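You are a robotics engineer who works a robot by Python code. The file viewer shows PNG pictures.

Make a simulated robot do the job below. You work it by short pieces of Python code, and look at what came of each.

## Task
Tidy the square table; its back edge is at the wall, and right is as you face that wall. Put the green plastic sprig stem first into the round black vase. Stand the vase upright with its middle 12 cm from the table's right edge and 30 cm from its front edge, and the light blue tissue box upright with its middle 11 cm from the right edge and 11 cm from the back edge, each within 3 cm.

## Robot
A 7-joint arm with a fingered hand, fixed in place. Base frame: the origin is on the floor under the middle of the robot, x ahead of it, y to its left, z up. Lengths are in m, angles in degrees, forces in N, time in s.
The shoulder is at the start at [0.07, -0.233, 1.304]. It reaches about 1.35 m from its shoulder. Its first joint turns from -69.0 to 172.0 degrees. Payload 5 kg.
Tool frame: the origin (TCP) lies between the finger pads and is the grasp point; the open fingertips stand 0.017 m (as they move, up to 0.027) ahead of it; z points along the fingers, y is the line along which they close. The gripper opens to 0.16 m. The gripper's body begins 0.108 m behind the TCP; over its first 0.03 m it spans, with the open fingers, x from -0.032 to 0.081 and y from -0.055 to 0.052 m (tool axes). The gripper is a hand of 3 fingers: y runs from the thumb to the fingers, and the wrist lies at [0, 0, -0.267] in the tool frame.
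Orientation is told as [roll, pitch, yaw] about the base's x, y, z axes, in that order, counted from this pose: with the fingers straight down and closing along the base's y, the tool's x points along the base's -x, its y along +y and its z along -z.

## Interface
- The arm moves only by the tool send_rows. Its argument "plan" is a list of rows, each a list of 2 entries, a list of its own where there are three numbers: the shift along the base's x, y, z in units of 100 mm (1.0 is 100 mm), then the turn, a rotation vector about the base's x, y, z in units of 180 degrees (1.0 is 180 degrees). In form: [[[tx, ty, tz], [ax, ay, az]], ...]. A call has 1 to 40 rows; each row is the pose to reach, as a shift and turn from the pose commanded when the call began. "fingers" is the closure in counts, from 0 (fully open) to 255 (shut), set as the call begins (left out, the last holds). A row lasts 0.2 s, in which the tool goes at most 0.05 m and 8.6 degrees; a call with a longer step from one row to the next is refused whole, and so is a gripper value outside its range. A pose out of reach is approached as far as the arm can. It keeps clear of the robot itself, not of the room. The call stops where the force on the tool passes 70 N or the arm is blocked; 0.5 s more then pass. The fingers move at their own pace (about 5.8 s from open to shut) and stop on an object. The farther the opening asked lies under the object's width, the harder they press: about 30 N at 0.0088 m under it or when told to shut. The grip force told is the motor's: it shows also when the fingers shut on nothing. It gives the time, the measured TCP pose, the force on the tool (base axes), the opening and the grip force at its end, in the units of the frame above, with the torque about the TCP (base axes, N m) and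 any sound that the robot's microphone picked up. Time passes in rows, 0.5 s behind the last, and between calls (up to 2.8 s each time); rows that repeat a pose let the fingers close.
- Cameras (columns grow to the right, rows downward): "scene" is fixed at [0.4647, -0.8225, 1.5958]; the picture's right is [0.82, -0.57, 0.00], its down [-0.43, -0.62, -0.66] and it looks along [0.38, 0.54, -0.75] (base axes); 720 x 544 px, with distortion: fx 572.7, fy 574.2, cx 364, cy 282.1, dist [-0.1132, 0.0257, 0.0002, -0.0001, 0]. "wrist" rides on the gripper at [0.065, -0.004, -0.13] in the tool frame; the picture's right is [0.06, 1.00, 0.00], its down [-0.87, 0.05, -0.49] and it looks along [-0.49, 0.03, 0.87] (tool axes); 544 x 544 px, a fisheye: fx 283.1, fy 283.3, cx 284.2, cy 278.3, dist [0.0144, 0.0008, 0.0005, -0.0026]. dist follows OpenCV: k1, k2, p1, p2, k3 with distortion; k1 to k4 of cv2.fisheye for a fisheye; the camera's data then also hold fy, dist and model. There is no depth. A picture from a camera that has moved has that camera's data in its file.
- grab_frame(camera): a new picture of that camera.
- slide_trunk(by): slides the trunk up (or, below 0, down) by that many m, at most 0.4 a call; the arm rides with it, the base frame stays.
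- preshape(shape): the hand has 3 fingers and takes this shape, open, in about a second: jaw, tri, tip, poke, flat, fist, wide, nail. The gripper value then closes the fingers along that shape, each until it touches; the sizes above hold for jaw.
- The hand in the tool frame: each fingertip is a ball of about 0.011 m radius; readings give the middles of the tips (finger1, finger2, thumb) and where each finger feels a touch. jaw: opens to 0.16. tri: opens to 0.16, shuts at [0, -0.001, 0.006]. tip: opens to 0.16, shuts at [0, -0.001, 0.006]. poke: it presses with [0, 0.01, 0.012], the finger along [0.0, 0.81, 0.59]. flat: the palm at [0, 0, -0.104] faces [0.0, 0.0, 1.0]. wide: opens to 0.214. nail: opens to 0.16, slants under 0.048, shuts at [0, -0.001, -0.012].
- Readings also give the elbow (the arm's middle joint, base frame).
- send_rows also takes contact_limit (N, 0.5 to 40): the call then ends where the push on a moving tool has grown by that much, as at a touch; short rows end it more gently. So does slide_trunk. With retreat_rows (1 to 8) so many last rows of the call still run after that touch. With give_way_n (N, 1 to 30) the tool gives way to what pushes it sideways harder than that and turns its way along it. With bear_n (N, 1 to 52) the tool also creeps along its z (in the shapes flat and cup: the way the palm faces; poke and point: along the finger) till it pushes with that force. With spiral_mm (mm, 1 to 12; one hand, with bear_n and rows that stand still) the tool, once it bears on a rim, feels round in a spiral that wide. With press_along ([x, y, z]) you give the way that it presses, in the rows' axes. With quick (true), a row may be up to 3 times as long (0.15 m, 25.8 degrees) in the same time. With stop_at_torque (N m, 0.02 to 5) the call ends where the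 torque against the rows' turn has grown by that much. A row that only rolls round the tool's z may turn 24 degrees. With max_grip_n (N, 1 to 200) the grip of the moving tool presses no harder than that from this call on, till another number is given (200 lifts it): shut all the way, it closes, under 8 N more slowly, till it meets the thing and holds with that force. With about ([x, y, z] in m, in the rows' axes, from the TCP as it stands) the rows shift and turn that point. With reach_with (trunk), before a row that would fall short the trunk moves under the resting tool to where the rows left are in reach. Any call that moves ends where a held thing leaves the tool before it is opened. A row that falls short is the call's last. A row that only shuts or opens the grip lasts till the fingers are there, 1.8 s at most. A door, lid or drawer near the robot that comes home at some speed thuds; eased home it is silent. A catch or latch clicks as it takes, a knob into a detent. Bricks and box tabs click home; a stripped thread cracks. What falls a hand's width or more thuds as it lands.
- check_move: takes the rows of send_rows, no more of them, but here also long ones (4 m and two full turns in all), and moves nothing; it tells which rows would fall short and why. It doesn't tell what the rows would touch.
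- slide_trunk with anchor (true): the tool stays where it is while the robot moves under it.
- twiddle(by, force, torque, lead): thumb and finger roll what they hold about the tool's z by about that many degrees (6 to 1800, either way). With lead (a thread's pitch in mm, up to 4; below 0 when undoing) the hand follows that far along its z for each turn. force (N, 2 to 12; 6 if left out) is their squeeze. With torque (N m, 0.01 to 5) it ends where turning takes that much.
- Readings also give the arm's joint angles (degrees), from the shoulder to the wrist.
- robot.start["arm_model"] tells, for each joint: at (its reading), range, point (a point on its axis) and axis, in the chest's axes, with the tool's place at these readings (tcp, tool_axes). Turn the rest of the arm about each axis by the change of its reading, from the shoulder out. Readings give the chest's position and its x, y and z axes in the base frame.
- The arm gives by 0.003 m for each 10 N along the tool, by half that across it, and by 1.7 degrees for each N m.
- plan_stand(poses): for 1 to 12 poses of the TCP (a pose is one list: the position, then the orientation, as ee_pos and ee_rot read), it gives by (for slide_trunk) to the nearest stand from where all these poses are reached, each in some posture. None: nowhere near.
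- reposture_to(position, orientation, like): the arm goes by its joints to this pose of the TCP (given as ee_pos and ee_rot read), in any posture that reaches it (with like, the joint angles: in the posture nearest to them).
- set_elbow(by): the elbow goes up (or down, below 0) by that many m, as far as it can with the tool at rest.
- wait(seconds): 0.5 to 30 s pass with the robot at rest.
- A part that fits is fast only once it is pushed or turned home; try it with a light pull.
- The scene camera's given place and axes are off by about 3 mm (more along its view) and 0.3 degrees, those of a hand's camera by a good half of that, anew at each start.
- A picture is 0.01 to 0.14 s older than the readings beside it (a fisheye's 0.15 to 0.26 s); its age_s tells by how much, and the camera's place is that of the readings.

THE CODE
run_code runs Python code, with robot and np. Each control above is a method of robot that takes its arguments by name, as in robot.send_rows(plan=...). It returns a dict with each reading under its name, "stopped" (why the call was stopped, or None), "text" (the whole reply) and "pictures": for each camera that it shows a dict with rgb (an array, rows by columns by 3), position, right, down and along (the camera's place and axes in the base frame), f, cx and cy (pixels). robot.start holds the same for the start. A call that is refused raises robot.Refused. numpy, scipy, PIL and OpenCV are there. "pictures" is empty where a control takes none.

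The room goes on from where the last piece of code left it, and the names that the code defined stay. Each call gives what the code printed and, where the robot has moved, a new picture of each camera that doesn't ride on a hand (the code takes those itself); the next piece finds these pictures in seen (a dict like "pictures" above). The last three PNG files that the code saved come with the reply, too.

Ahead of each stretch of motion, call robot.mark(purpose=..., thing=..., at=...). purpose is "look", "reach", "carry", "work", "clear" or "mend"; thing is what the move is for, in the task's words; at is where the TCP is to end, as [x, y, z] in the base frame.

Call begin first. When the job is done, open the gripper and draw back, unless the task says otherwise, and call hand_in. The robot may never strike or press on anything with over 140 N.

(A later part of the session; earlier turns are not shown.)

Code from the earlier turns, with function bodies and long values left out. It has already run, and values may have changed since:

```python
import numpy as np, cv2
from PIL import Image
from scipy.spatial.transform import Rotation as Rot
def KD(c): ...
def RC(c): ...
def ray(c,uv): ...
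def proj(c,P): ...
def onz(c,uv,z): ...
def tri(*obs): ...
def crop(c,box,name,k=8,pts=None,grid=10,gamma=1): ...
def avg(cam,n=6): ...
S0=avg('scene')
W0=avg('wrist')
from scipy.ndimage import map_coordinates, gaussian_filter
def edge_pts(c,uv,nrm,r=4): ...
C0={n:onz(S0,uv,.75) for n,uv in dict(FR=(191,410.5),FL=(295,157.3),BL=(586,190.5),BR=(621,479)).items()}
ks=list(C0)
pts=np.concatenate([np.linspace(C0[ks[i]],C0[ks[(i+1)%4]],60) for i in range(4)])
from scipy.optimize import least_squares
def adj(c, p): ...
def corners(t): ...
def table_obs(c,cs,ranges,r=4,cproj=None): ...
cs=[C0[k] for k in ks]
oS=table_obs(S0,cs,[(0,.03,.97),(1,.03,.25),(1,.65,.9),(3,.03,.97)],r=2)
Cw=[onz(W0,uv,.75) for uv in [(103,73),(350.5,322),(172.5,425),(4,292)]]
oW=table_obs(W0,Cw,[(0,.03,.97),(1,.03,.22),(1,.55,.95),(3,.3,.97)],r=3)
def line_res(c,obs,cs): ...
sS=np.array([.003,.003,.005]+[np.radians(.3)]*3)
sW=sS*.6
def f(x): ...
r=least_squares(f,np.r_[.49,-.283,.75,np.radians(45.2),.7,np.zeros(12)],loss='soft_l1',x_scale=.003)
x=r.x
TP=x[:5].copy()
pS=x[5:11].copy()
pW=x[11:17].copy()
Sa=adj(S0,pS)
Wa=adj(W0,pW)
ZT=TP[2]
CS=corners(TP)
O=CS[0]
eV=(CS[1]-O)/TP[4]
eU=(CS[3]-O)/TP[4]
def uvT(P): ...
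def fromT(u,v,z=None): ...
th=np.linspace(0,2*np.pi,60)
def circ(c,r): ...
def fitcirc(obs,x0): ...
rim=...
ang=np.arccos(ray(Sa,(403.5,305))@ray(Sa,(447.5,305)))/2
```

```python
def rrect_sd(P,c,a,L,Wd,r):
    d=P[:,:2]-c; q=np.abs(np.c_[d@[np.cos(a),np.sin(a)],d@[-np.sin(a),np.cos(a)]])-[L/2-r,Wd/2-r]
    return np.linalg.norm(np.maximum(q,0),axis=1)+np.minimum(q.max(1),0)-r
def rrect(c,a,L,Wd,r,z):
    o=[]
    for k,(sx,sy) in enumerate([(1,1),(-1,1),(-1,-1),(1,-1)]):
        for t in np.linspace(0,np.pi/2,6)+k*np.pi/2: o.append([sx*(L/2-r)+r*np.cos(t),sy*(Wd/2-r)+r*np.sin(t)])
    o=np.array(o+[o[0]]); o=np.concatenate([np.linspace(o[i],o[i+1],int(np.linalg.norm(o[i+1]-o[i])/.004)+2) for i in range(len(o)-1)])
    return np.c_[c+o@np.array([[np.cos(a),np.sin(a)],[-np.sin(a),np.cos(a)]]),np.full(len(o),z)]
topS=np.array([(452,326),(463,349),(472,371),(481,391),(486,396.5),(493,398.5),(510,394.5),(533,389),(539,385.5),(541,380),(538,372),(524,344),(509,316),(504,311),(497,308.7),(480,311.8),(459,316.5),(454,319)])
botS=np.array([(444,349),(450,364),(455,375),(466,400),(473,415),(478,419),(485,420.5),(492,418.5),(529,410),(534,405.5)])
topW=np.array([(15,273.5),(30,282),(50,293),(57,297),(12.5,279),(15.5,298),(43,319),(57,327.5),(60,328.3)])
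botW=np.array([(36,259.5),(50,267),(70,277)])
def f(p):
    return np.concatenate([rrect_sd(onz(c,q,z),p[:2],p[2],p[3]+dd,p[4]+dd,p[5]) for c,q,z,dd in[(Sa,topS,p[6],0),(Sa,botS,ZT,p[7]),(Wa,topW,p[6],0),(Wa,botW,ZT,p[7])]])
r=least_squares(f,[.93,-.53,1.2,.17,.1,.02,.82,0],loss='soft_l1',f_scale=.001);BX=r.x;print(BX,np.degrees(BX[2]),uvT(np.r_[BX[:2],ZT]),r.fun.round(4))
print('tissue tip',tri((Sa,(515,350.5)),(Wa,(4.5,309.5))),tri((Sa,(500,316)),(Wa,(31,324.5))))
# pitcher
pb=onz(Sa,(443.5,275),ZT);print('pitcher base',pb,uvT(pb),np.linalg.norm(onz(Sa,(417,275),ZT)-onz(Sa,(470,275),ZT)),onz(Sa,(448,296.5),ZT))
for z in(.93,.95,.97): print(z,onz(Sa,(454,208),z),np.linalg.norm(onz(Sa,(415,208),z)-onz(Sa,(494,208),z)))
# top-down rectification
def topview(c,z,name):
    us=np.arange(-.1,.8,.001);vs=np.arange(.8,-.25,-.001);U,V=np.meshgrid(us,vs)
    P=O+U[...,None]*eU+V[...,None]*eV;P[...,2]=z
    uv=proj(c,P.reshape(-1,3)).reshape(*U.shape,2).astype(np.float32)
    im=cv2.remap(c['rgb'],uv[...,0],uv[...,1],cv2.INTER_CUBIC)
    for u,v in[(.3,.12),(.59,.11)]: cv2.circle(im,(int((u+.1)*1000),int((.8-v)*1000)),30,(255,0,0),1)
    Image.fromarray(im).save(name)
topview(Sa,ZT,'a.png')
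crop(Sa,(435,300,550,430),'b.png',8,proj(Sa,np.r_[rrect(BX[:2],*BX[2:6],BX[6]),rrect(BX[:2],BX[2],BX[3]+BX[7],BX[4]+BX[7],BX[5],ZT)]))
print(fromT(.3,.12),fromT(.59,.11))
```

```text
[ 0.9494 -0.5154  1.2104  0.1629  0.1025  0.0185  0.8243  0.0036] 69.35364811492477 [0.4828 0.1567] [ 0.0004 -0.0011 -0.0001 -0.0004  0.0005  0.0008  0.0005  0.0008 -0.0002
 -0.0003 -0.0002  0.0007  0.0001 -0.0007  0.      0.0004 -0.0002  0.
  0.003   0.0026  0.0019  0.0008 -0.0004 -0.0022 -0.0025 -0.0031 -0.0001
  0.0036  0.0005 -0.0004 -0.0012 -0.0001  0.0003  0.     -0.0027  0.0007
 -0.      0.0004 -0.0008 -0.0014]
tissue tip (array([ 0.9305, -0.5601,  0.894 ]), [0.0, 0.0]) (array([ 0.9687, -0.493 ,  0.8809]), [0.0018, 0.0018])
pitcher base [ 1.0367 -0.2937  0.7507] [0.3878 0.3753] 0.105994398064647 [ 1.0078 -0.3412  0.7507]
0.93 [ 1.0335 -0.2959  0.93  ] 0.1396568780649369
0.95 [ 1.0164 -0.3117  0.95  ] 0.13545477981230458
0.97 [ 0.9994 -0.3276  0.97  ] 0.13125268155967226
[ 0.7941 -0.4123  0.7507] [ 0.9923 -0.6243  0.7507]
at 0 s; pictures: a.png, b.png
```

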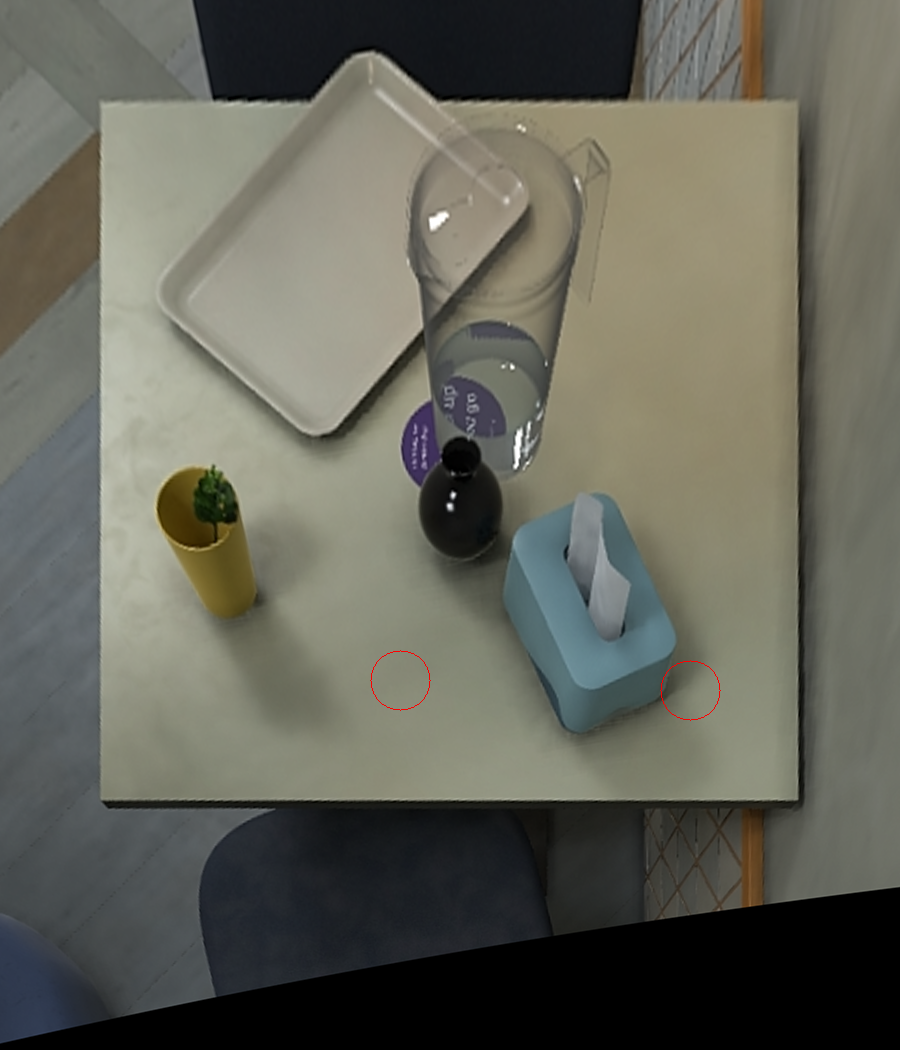

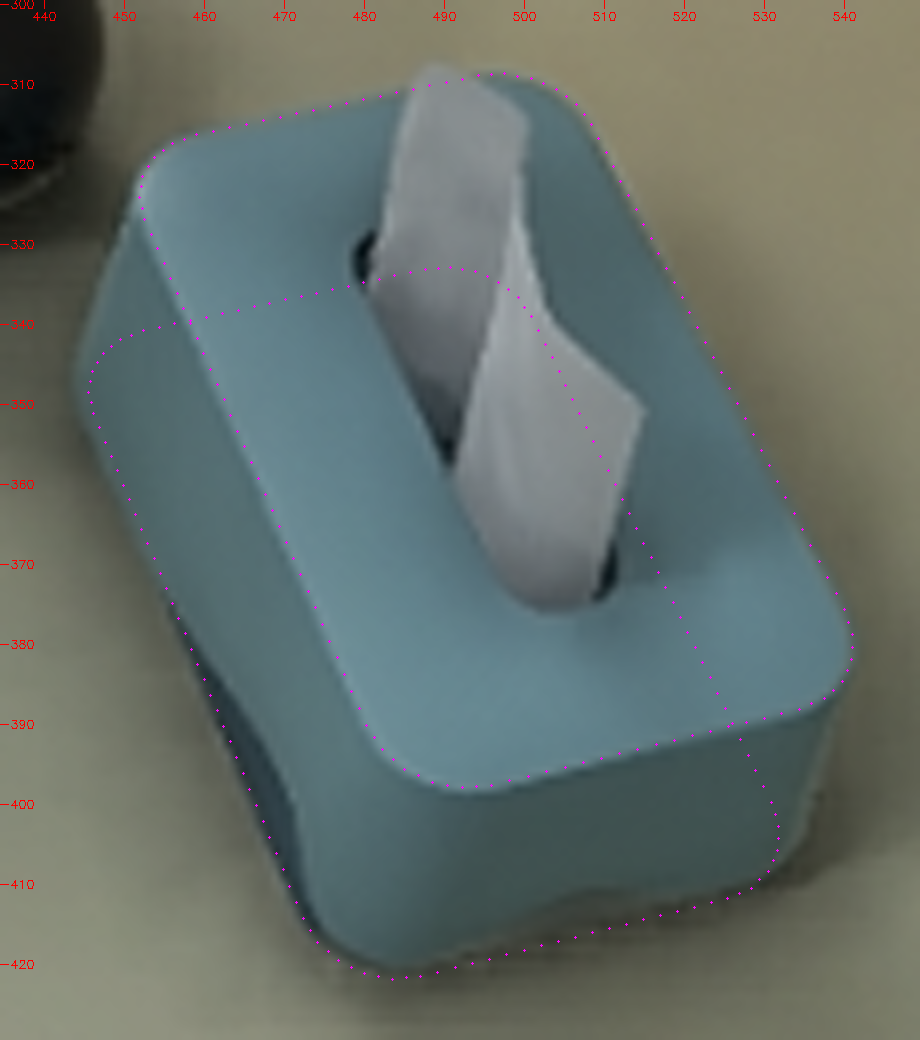

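```python
def plane(c,a,b):
    n=np.cross(ray(c,a),ray(c,b));n/=np.linalg.norm(n);return n,n@c['position']
def line2(p1,p2):
    d=np.cross(p1[0],p2[0]);s=np.linalg.norm(d);d/=s;d*=np.sign(d[2])
    at=lambda z:np.linalg.solve(np.array([p1[0],p2[0],[0,0,1]]),[p1[1],p2[1],z])
    return d,at,s
d,at,s=line2(plane(Sa,(295.7,300.5),(303,275.5)),plane(Wa,(118.5,202.5),(85.5,228.5)));print(d,s,at(.755),at(.85),at(.885),np.degrees(np.arccos(d[2])))
for n,uv in dict(spout=(413,217),handle=(505,197),near=(452,234),far=(458,181)).items(): print(n,onz(Sa,uv,.935))
R0=np.diag([-1.,1,-1])
def Rm(rpy): return Rot.from_euler('xyz',rpy,degrees=True).as_matrix()@R0
def rpy(R): return Rot.from_matrix(R@R0.T).as_euler('xyz',degrees=True)
cur={'p':np.array(robot.start['ee_pos']),'R':Rm(robot.start['ee_rot'])}
def rows_of(poses): return [[list(map(float,(p-cur['p'])*10)),list(map(float,Rot.from_matrix(R@cur['R'].T).as_rotvec()/np.pi))] for p,R in poses]
seq=[([.74,-.255,.96],[0,-15,35]),([.749,-.243,.875],[0,-15,35]),([.749,-.243,1.0],[0,-15,35]),([.937,-.354,1.0],[-15,-15,35]),([.937,-.354,.88],[-15,-15,35]),([.88,-.41,.92],[0,-45,42]),([.937,-.354,.79],[0,-45,42]),([.794,-.412,.79],[0,-45,42]),([.75,-.45,.95],[0,-30,50]),([.949,-.515,.95],[0,0,69]),([.949,-.515,.80],[0,0,69]),([.992,-.624,.80],[0,0,45]),([.992,-.624,.98],[0,0,45])]
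print(robot.check_move(plan=rows_of([(np.array(p),Rm(o)) for p,o in seq]))['text'])
print(Rm([0,-45,42]))
crop(Sa,(395,170,520,300),'a.png',8)
```

```text
[ 0.1906 -0.1746  0.966 ] 0.9480882594788885 [ 0.7267 -0.2219  0.755 ] [ 0.7454 -0.2391  0.85  ] [ 0.7523 -0.2454  0.885 ] 14.978713341038898
spout [ 0.9558 -0.2776  0.935 ]
handle [ 1.1248 -0.3291  0.935 ]
near [ 0.9835 -0.3472  0.935 ]
far [ 1.0845 -0.2477  0.935 ]
every row is in reach
fingertips at the last pose, as now bent (base frame): [[0.917, -0.57, 0.973], [0.938, -0.549, 0.973], [1.056, -0.688, 0.975]]
[[-0.5255 -0.6691  0.5255]
 [-0.4731  0.7431  0.4731]
 [-0.7071  0.     -0.7071]]
at 0 s; pictures: scene, a.png
```

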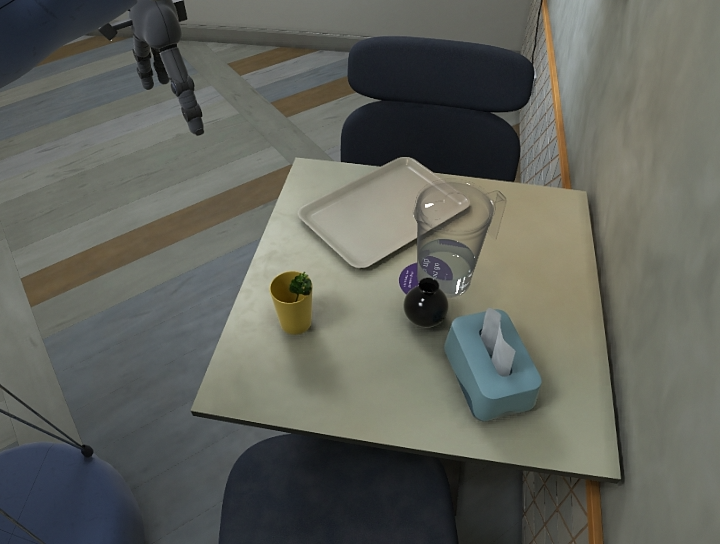

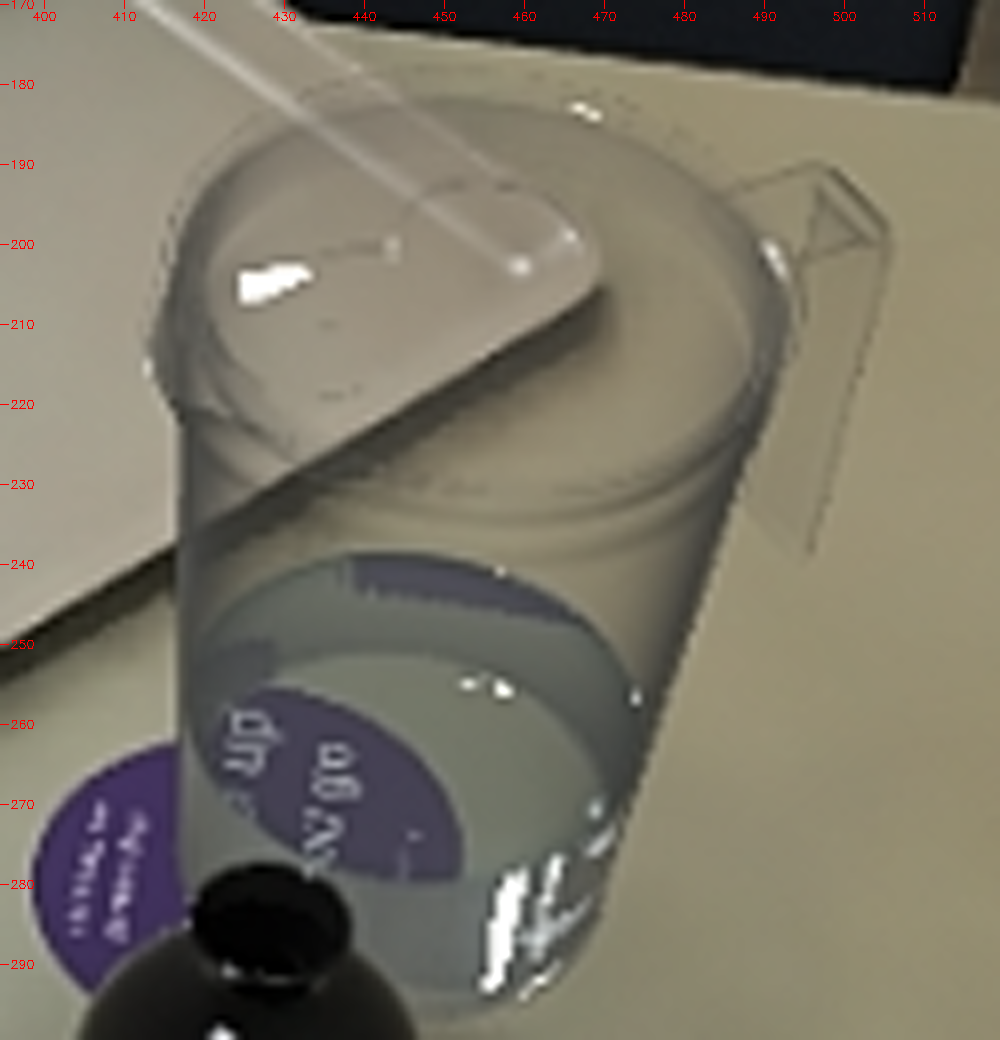

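```python
from scipy.interpolate import CubicSpline, PchipInterpolator
from scipy.special import comb
def bez(ctrl,s):
    n=len(ctrl)-1; return sum(comb(n,i)*(s**i*(1-s)**(n-i))[:,None]*np.array(c,float) for i,c in enumerate(ctrl))
def sstep(s,a=0,b=1):
    t=np.clip((s-a)/(b-a),0,1); return t*t*(3-2*t)
def path(ctrl,R1,n,rw=None):
    s=np.linspace(0,1,600); P=bez([cur['p']]+list(ctrl),s)
    L=np.r_[0,np.cumsum(np.linalg.norm(np.diff(P,axis=0),axis=1))]; L/=L[-1]
    t=sstep(np.arange(1,n+1)/n)
    Q=np.stack([np.interp(t,L,P[:,k]) for k in range(3)],1)
    rv=Rot.from_matrix(R1@cur['R'].T).as_rotvec(); w=t if rw is None else sstep(t,*rw)
    return [(q,Rot.from_rotvec(rv*a).as_matrix()@cur['R']) for q,a in zip(Q,w)]
def steps(poses):
    ps=[(cur['p'],cur['R'])]+poses
    return max(np.linalg.norm(a[0]-b[0]) for a,b in zip(ps,ps[1:])),max(np.degrees(Rot.from_matrix(a[1]@b[1].T).magnitude()) for a,b in zip(ps,ps[1:]))
def go(poses,**kw):
    global last
    last=robot.send_rows(plan=rows_of(poses),**kw); print(last['text'])
    if last['stopped']: cur['p']=np.array(last['ee_pos']);cur['R']=Rm(last['ee_rot'])
    else: cur['p'],cur['R']=np.array(poses[-1][0]),poses[-1][1]
    return last
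def tips(r): return np.array(r['ee_pos'])+np.array(r['fingertips'])@Rm(r['ee_rot']).T
Rg=Rm([0,-6,-25]); G=np.array([.748,-.242,.872]); pre=G-.075*Rg[:,2]
ps=path([pre-.12*Rg[:,2],pre],Rg,16);print(steps(ps))
ck=robot.check_move(plan=rows_of(ps))['text'];print(ck)
if 'every row is in reach' in ck:
    robot.mark(purpose='reach',thing='green plastic sprig',at=G.tolist())
    print(robot.preshape(shape='tri')['text'])
    go(ps,fingers=150)
    W1=avg('wrist',4);S1=avg('scene',4);W1a=adj(W1,pW);S1a=adj(S1,pS)
    Image.fromarray(W1['rgb']).resize((1088,1088),Image.LANCZOS).save('w.png')
    u,v=proj(W1a,G).astype(int);crop(W1a,(u-65,v-95,u+75,v+45),'a.png',7,proj(W1a,circ(rim,rim[3])),gamma=.7)
```

```text
(np.float64(0.032741051306442545), np.float64(2.3984224158285405))
every row is in reach
fingertips at the last pose, as now bent (base frame): [[0.765, -0.15, 0.938], [0.793, -0.163, 0.941], [0.702, -0.322, 0.941]]
clock: 0.9
ee_pos: [0.6917, 0.0473, 1.0953]
ee_rot: [0.0, 0.1, 0.0]
contact_force: [0.5, -0.1, -1.0]
wrist_torque: [-0.04, 0.0, 0.03]
gripper_width: 0.1598
grasp_force: 0.0
shape: tri
fingertips: [[0.0153, 0.0908, 0.0067], [-0.015, 0.0895, 0.007], [-0.0004, -0.0927, 0.0051]]
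joint angles: [110.0, 17.6, -97.6, 104.9, -83.7, 17.9, 87.1]
elbow: [0.5863, -0.3669, 1.4874]
trunk travel left (down, up): [-0.694, 0.246]
chest position: [0.0057, -0.0033, 1.3041]
chest axes: [[1.0, 0.0, -0.0049], [0.0, 1.0, 0.0023], [0.0049, -0.0023, 1.0]]
clock: 5.2
ee_pos: [0.7415, -0.2391, 0.9455]
ee_rot: [0.2, -6.1, -24.8]
contact_force: [0.7, -0.7, -0.5]
wrist_torque: [-0.03, 0.0, -0.01]
gripper_width: 0.065
grasp_force: 0.1
shape: tri
fingertips: [[0.0144, 0.0436, 0.0067], [-0.0149, 0.0429, 0.0059], [-0.0001, -0.0454, 0.0054]]
joint angles: [112.3, 39.3, -121.5, 111.9, -68.4, 3.2, 94.5]
elbow: [0.4992, -0.5646, 1.458]
joints allow a turn about the tool's z of: [80.0, -270.0]
trunk travel left (down, up): [-0.694, 0.246]
chest position: [0.0057, -0.0051, 1.3033]
chest axes: [[1.0, 0.0, -0.0045], [0.0, 1.0, 0.004], [0.0045, -0.004, 1.0]]
at 5 s; pictures: scene, w.png, a.png
```

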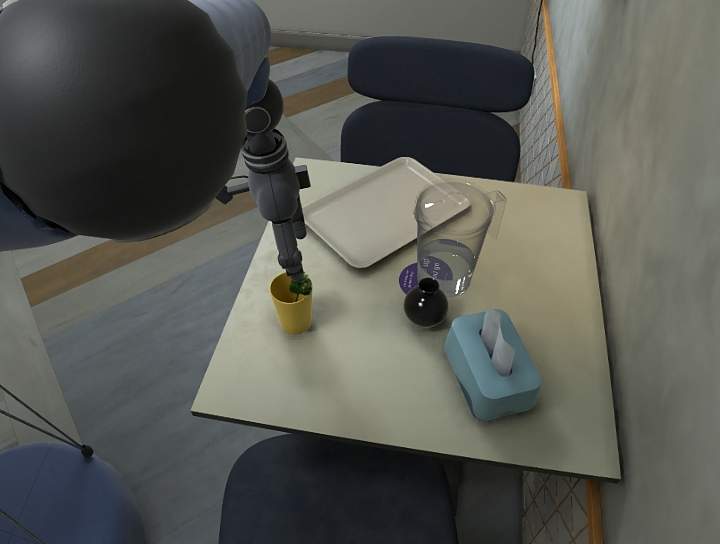

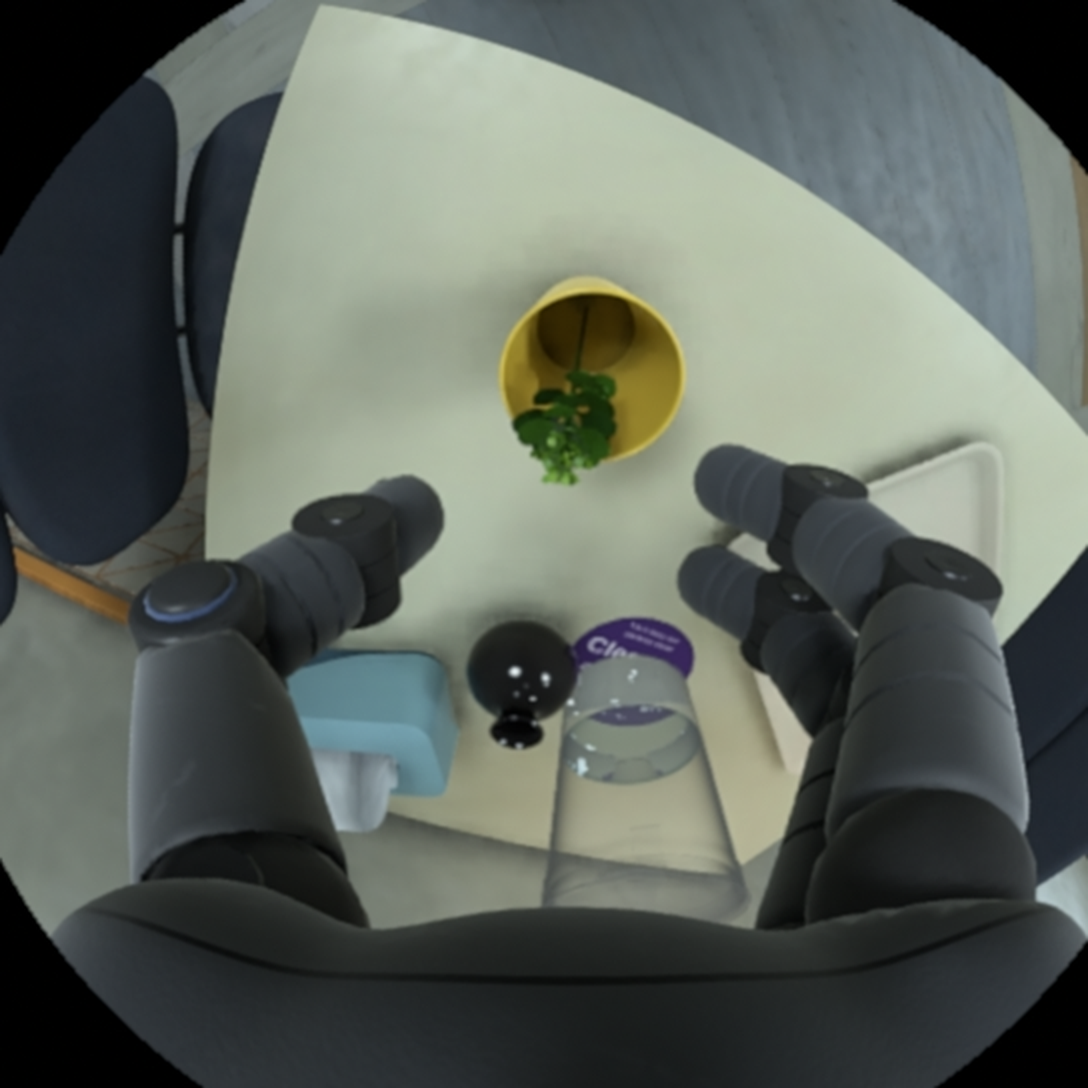

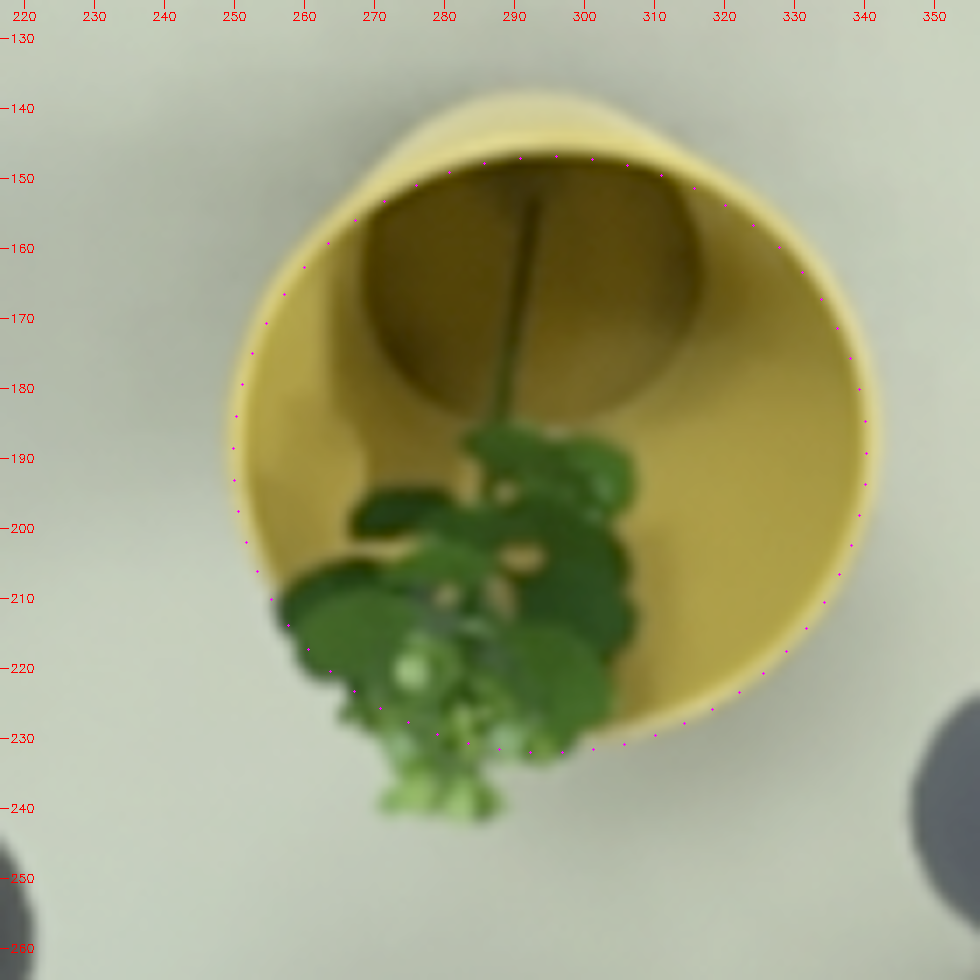

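```python
oW1=table_obs(W1,CS,[(0,.03,.6),(3,.45,.97)],r=4,cproj=W1a)
rimS=np.array([(269.3,287),(272,295.5),(279,301),(288,302.8),(297,301.5),(291,270.3),(280,273),(273,279),(311.8,285)])
rimW0=np.array([(102,188.5),(113,192),(121,201),(124,213),(122,226),(116,231.5),(109,233),(87,206),(91,194.5)])
rimW1=np.array([(250,187),(341.5,187),(296,144.8),(253.5,204.5),(310,228),(330,215.5),(262.5,157.5),(329,157)])
def f(x):
    cs=corners(x[:5]); s=adj(S0,x[5:11]);w0=adj(W0,x[11:17]);w1=adj(W1,x[11:17]);p=x[17:21]
    rr=np.concatenate([(np.linalg.norm(onz(c,q,p[2])[:,:2]-p[:2],axis=1)-p[3])/sg for c,q,sg in[(s,rimS,.001),(w0,rimW0,.001),(w1,rimW1,.0005)]])
    return np.r_[line_res(s,oS,cs)/.7,line_res(w0,oW,cs)/.7,line_res(w1,oW1,cs)/.7,rr,x[5:11]/sS,x[11:17]/sW]
r=least_squares(f,np.r_[TP,pS,pW,rim],loss='soft_l1',x_scale=.003)
x=r.x;print(x[:5],np.degrees(x[3]),x[5:8],np.degrees(x[8:11]),x[11:14],np.degrees(x[14:17]),x[17:]);print(np.sqrt(np.diag(np.linalg.inv(r.jac.T@r.jac))));print(r.fun.round(1))
TP=x[:5].copy(); pS=x[5:11].copy(); pW=x[11:17].copy(); rim=x[17:21].copy()
Sa=adj(S0,pS); Wa=adj(W0,pW);W1a=adj(W1,pW); ZT=TP[2]
CS=corners(TP); O=CS[0]; eV=(CS[1]-O)/TP[4]; eU=(CS[3]-O)/TP[4]
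print('foot',onz(W1a,(292.8,153),ZT+.005))
print('top',tri((Sa,(303,275.5)),(Wa,(85.5,228.5)),(W1a,(280,237))))
print('crown',tri((Sa,(300.5,285)),(Wa,(94,222)),(W1a,(281.5,217))))
pl=[plane(Sa,(295.7,300.5),(303,275.5)),plane(Wa,(118.5,202.5),(85.5,228.5)),plane(W1a,(292.8,153),(288.3,184))]
for i,j in[(0,1),(0,2)]:
    d,at,s=line2(pl[i],pl[j]);print(d,s,at(.755),at(.866),at(.885))
print('vase',tri((Sa,(425.5,305)),(W1a,(261,335))),'mouth',tri((Sa,(428.3,284.7)),(W1a,(258,366))))
print('chair back',[onz(W1a,uv,.8) for uv in[(20,70),(0,150),(10,260)]])
crop(W1a,(220,295,310,390),'a.png',10,gamma=.6)
crop(W1a,(245,175,320,250),'b.png',13,proj(W1a,np.array([at(z) for z in np.arange(.80,.90,.01)])))
```

```text
[ 0.4952 -0.2812  0.7531  0.7823  0.6933] 44.82166571274845 [-0.0001 -0.0032  0.006 ] [-0.0434  0.2512  0.1471] [ 0.0016 -0.0014  0.0002] [ 0.1726 -0.1594  0.2506] [ 0.7338 -0.2238  0.8525  0.0363]
[0.0013 0.0017 0.0032 0.0033 0.0028 0.0025 0.0031 0.0036 0.0024 0.0027
 0.0027 0.002  0.002  0.0025 0.0024 0.0023 0.003  0.002  0.0022 0.0029
 0.0002]
[ 0.3  0.2  0.2  0.1  0.  -0.1  0.1  0.1  0.  -0.   0.2 -0.2  0.1  0.1
  0.1 -0.1  0.1 -0.2 -0.  -0.2 -0.  -0.2 -0.3 -0.2 -0.1 -0.3 -0.3  0.
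  0.2  0.1  0.  -0.   0.1  0.2 -0.1 -0.   0.1 -0.  -0.   0.1  0.1 -0.
  0.1 -0.1 -0.2  0.1 -0.2 -0.1 -0.1 -0.2  0.2  0.  -0.1  0.1  0.1 -0.
 -0.   0.3  0.1  0.3  0.5  0.1  0.3  0.   0.3  0.  -0.1 -0.  -0.1  0.2
  0.   0.1  0.4 -0.1 -0.4 -0.3 -0.2 -0.2 -0.2  0.  -0.4  0.3  0.2 -0.4
  0.2 -0.2  0.   0.1 -0.3  0.2  0.2  0.4  0.3  0.1  0.4  0.3  0.2  0.2
  0.3 -0.4  0.  -0.2  0.2  0.4 -0.1  0.2  0.2  0.4  0.4 -0.  -0.1 -0.1
 -0.1 -0.  -0.  -0.2 -0.1 -0.2 -0.  -0.1 -0.1  0.1  0.1 -0.4 -0.5 -0.3
 -0.1 -0.2 -0.3 -0.3 -0.2 -0.1 -0.1 -0.   0.6  0.6  0.2  0.   0.5  0.3
  0.1  0.4  0.6 -0.4  0.1 -0.  -0.3 -0.  -0.7  0.9  0.1 -0.8 -0.2  0.
 -0.1  0.1 -1.2  0.2 -0.2 -0.1  0.2  0.5 -0.  -1.1  1.2 -0.1  0.8  0.5
  0.9 -0.8  0.1  1.  -0.9  1.4]
foot [ 0.7223 -0.2194  0.7581]
top (array([ 0.7505, -0.2431,  0.8865]), [0.0004, 0.0019, 0.0022])
crown (array([ 0.7461, -0.2406,  0.8642]), [0.0014, 0.0006, 0.0012])
[ 0.1933 -0.1769  0.9651] 0.9474958830711473 [ 0.7234 -0.2192  0.755 ] [ 0.7457 -0.2395  0.866 ] [ 0.7495 -0.243   0.885 ]
[ 0.2016 -0.1681  0.9649] 0.966832242036763 [ 0.723  -0.2196  0.755 ] [ 0.7462 -0.2389  0.866 ] [ 0.7502 -0.2423  0.885 ]
vase (array([ 0.935 , -0.35  ,  0.7865]), [0.0003, 0.0003]) mouth (array([ 0.9348, -0.3504,  0.843 ]), [0.0002, 0.0002])
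chair back [array([ 0.4633, -0.4508,  0.8   ]), array([ 0.5205, -0.545 ,  0.8   ]), array([ 0.6497, -0.6743,  0.8   ])]
at 5 s; pictures: a.png, b.png
```

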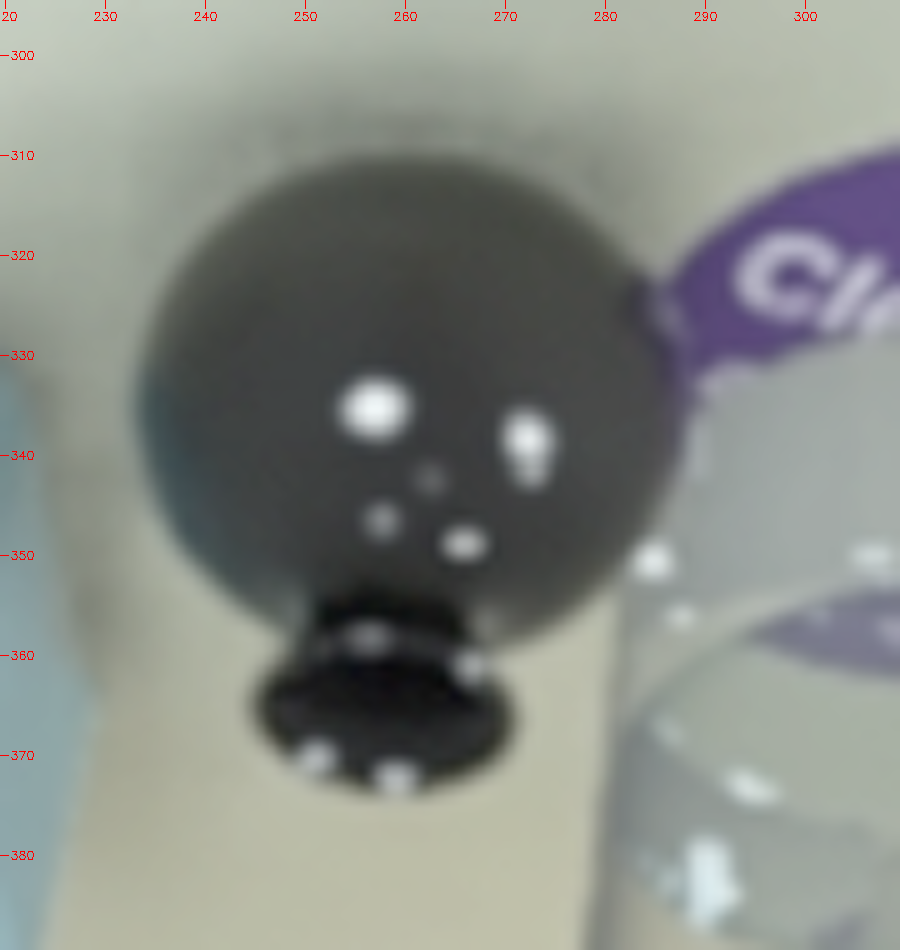

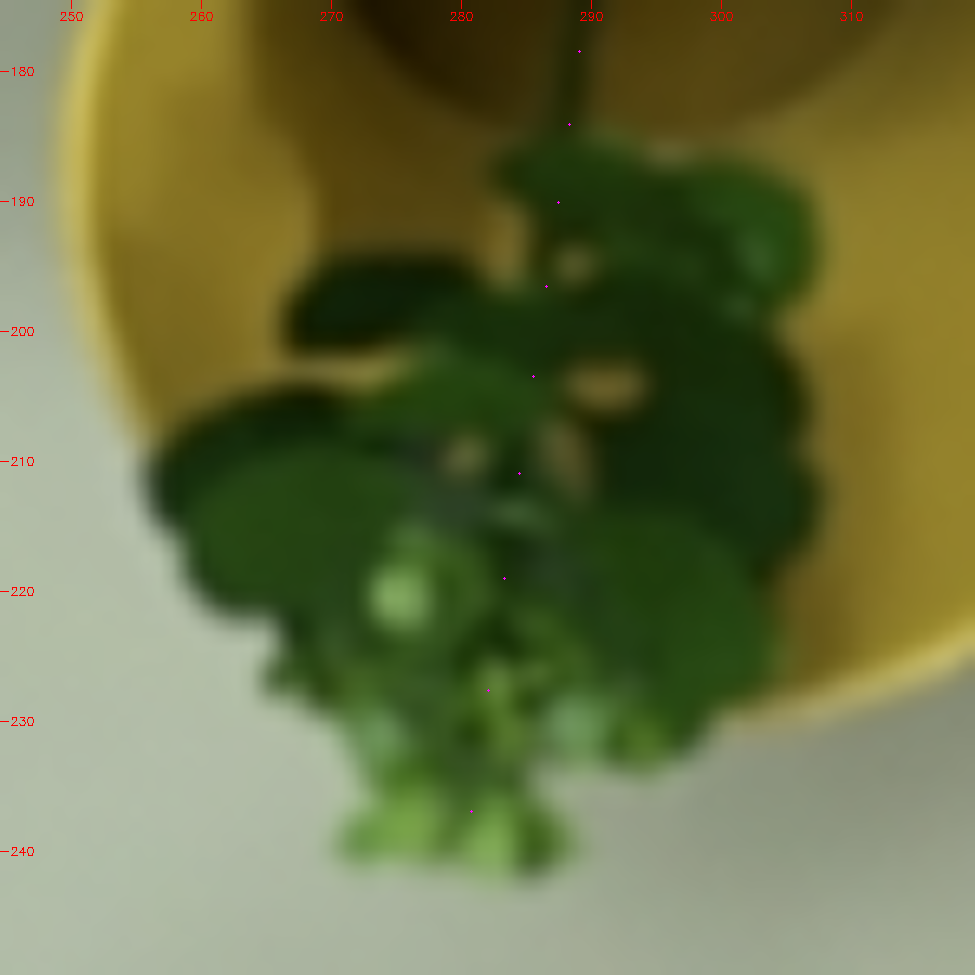

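```python
G=np.array([.7465,-.2400,.868])-.006*Rg[:,2]+.001*Rg[:,1]
robot.mark(purpose='reach',thing='green plastic sprig',at=G.tolist())
go(path([G],Rg,8),fingers=166)
W2=avg('wrist',4);S2=avg('scene',4);W2a=adj(W2,pW);S2a=adj(S2,pS)
print(tips(last))
crop(W2a,(180,120,400,340),'a.png',5,proj(W2a,np.r_[circ(rim,rim[3]),np.array([at(z) for z in np.arange(.757,.89,.01)]),tips(last)]),gamma=.7,grid=20)
crop(S2a,(250,230,350,345),'b.png',9,proj(S2a,tips(last)),gamma=.7)
```

```text
clock: 7.1
ee_pos: [0.7474, -0.2372, 0.8759]
ee_rot: [0.1, -6.0, -24.8]
contact_force: [-0.4, -0.4, 0.0]
wrist_torque: [0.0, 0.02, 0.0]
gripper_width: 0.0553
grasp_force: 0.0
shape: tri
fingertips: [[0.0147, 0.0382, 0.0062], [-0.015, 0.0384, 0.0057], [-0.0001, -0.0387, 0.0044]]
joint angles: [107.0, 38.1, -123.6, 109.4, -64.4, -1.2, 93.4]
elbow: [0.5168, -0.5565, 1.4188]
joints allow a turn about the tool's z of: [80.0, -270.0]
trunk travel left (down, up): [-0.694, 0.246]
chest position: [0.0074, -0.0045, 1.3057]
chest axes: [[1.0, 0.0, -0.0047], [0.0, 1.0, 0.0039], [0.0047, -0.0039, 1.0]]
[[ 0.7507 -0.1966  0.8683]
 [ 0.7776 -0.2088  0.8719]
 [ 0.7317 -0.2726  0.8715]]
at 7 s; pictures: scene, a.png, b.png
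```

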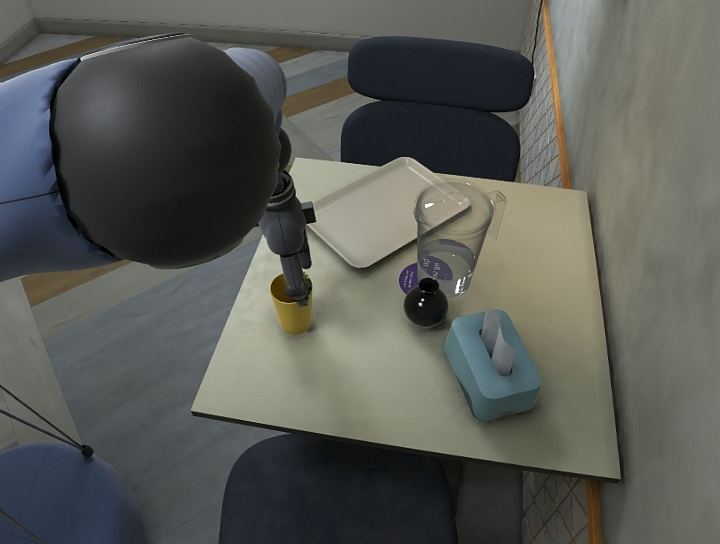

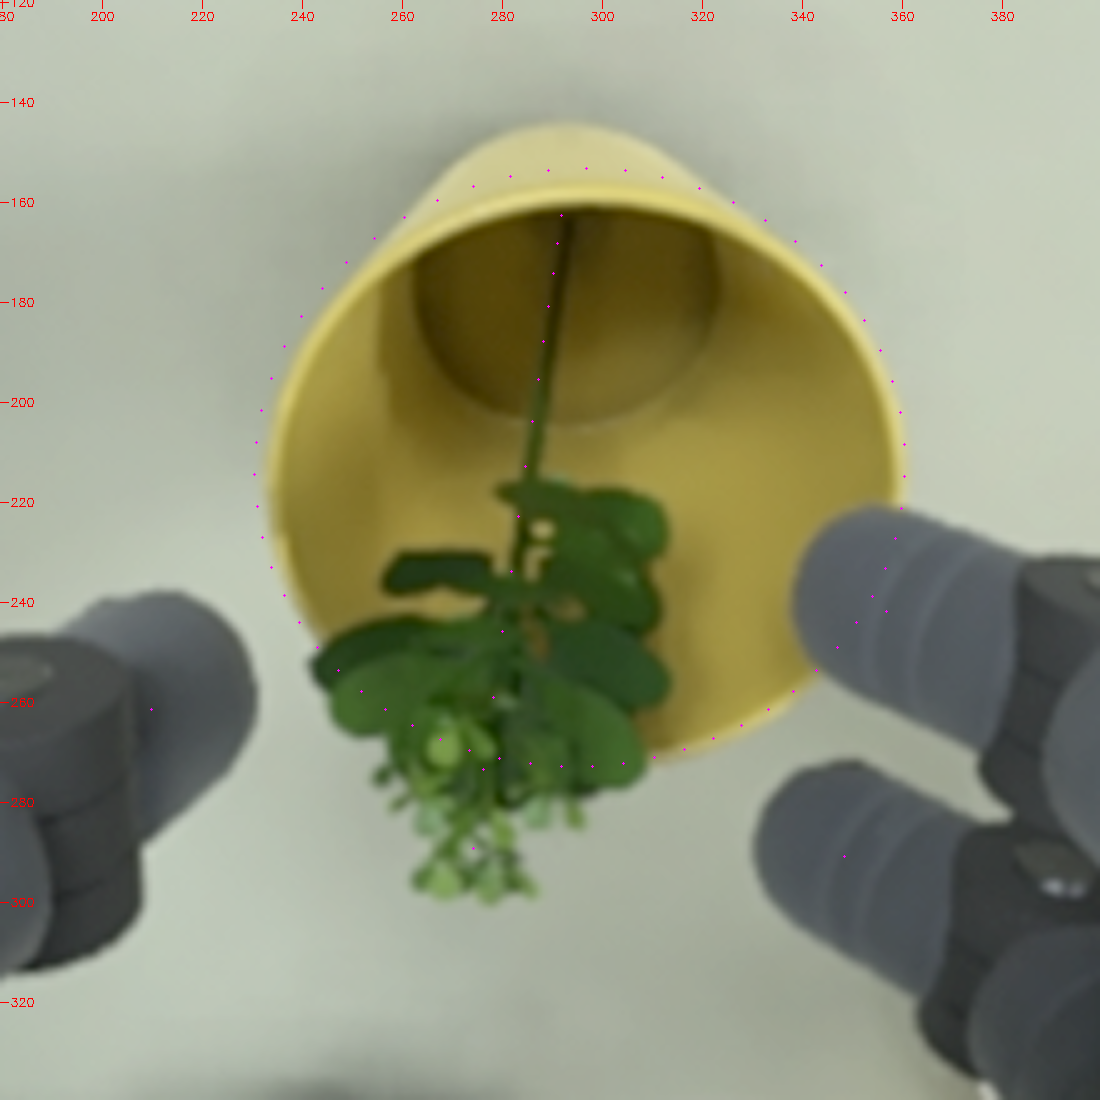

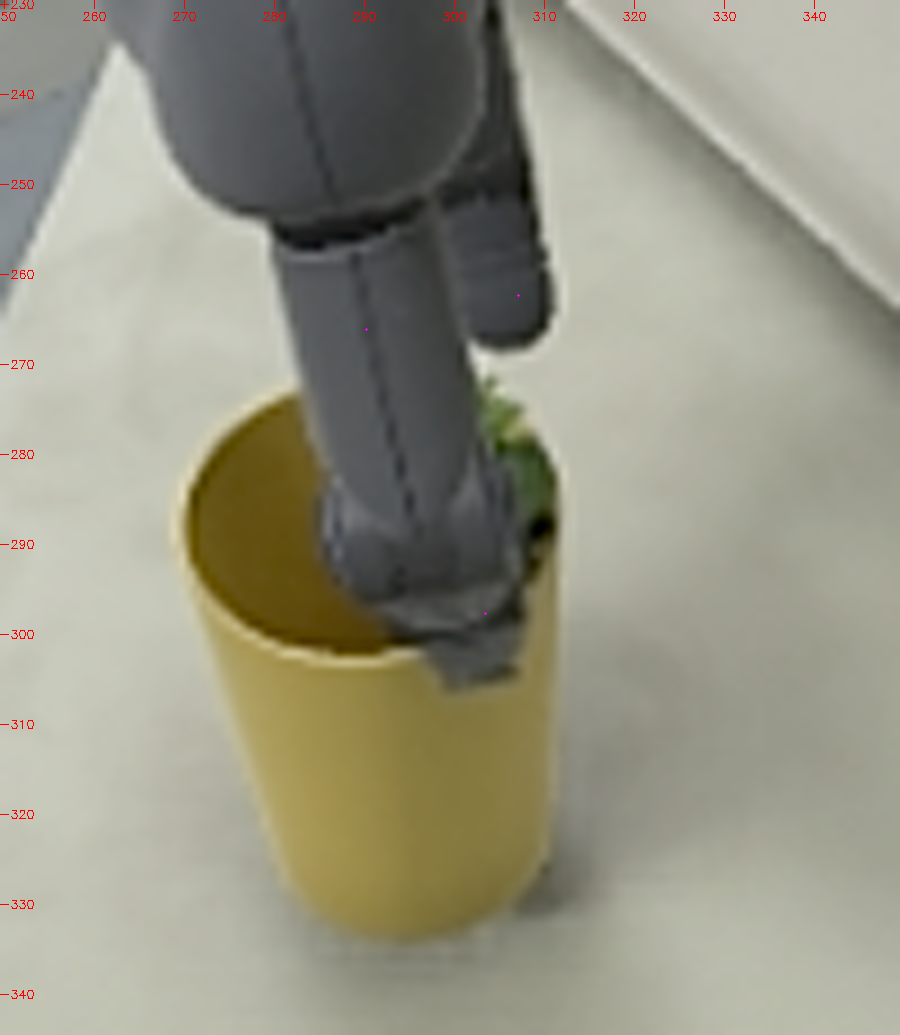

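```python
rimW2=np.array([(234.7,218),(359.3,214),(297,158.6),(242.5,245.5),(312,270.5),(340,256.5),(252,176.8),(342,175)])
def ridge(c,p,angs,r=6,cp=None):
    g=gaussian_filter(c['rgb'].astype(float),(0.6,0.6,0)); out=[]; t=np.arange(-r,r+.01,.1)
    cen=proj(cp,p[:3])
    for a in np.radians(angs):
        q0=proj(cp,p[:3]+p[3]*np.array([np.cos(a),np.sin(a),0]));n=(q0-cen)/np.linalg.norm(q0-cen);q=q0+t[:,None]*n
        v=gaussian_filter(map_coordinates(g[...,0]+g[...,1],[q[:,1],q[:,0]],order=1),4);out.append(q[np.gradient(v).argmax()])
    return np.array(out)
angs=list(range(0,20,8))+list(range(70,265,10))
iW1=ridge(W1,rim,angs,4,W1a);iW2=ridge(W2,rim,angs,9,W2a)
oW2=table_obs(W2,CS,[(0,.1,.45),(3,.45,.5)],r=5,cproj=W2a)
def f(x):
    cs=corners(x[:5]); s=adj(S0,x[5:11]);w0=adj(W0,x[11:17]);w1=adj(W1,x[11:17]);w2=adj(W2,x[11:17]);p=x[17:21]
    rr=np.concatenate([(np.linalg.norm(onz(c,q,p[2])[:,:2]-p[:2],axis=1)-p[3]+dr)/sg for c,q,sg,dr in[(s,rimS,.001,0),(w0,rimW0,.001,0),(w1,iW1,.0005,x[21]),(w2,iW2,.0004,x[21])]])
    return np.r_[line_res(s,oS,cs)/.7,line_res(w0,oW,cs)/.7,line_res(w1,oW1,cs)/.7,line_res(w2,oW2,cs)/.7,rr,x[5:11]/sS,x[11:17]/sW]
r=least_squares(f,np.r_[TP,pS,pW,rim,.001],loss='soft_l1',x_scale=.003)
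x=r.x;print(x[:5],np.degrees(x[3]),x[5:8],np.degrees(x[8:11]),x[11:14],np.degrees(x[14:17]),x[17:]);print(np.sqrt(np.diag(np.linalg.inv(r.jac.T@r.jac))));print(r.fun.round(1))
g=robot.grab_frame(camera='wrist');print(g['text']);print(W1['position'],W2['position'],cur['p'])
```

```text
[ 0.4984 -0.2782  0.7473  0.779   0.7068] 44.63173864503013 [-0.0039 -0.0009  0.0006] [0.1889 0.7063 0.1872] [ 0.0052 -0.0037  0.0004] [-0.7072 -0.04    0.4651] [ 0.7383 -0.2206  0.849   0.0366  0.0014]
[0.0016 0.002  0.0034 0.0041 0.0029 0.0038 0.0027 0.0034 0.0025 0.0036
 0.0032 0.0027 0.0025 0.0026 0.0025 0.0023 0.0038 0.0022 0.0028 0.0031
 0.0004 0.0004]
[ 0.  -0.1 -0.  -0.1 -0.2 -0.3 -0.1 -0.  -0.1 -0.2 -0.  -0.4 -0.  -0.1
 -0.  -0.2 -0.  -0.3 -0.1 -0.3 -0.1 -0.3 -0.3  0.3  0.4  0.2  0.1  0.4
  0.2 -0.  -0.1 -0.2 -0.1 -0.1 -0.2 -0.   0.1 -0.  -0.   0.1  0.1 -0.
  0.1 -0.1 -0.2  0.1 -0.2 -0.1 -0.1 -0.2  0.2  0.1 -0.1  0.2  0.2  0.1
  0.1 -0.3 -0.5 -0.2  0.  -0.3  0.  -0.2  0.1 -0.1 -0.2  0.   0.1  0.4
  0.3  0.5  0.8  0.4  0.1  0.3  0.4  0.5  0.5  0.8  0.5  1.   0.8  0.1
 -0.1 -0.5 -0.4 -0.4 -0.9 -0.5 -0.5 -0.4 -0.5  0.1  0.5  0.4  0.4  0.5
  0.6 -0.   0.5  0.3  0.8  1.1  0.6  1.   1.1  1.3  1.4 -0.  -0.2 -0.3
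 -0.4 -0.5 -0.7 -1.  -1.  -1.2 -1.1 -1.3 -1.3 -1.2 -1.3 -1.7 -1.7 -1.4
 -1.2 -1.1 -1.1 -1.  -0.8 -0.5 -0.3 -0.2  0.6  0.8  1.8  0.   2.5  2.4
  2.1  1.7  1.3  1.2 -0.3  0.7  1.4 -0.7 -0.6  0.2  0.4  0.4  0.6  0.3
 -1.2  1.   0.9  0.4  0.2 -1.1 -0.  -0.8 -1.5 -0.1  0.5 -0.5 -0.5 -0.6
  0.   0.4  0.9  0.6  0.8  0.7  1.2  1.   1.   0.8  1.3  1.2  1.3  1.1
  1.3  1.2  1.   1.1  1.1  1.3 -0.1 -0.1  0.2  0.7 -0.   0.1  0.1 -0.4
 -0.5 -0.9 -1.1 -1.1 -1.4 -1.4 -1.4 -1.6 -1.2 -1.4 -1.3 -1.4 -1.2  1.6
 -1.2 -1.3 -0.3  0.1  0.6  2.4  0.6  2.9 -2.   0.1 -3.9 -0.2  2.6]
taken
[ 0.6676 -0.2088  1.0696] [ 0.6744 -0.2087  0.9979] [ 0.7464 -0.2388  0.874 ]
at 7 s; pictures: none, as the robot has not moved
```

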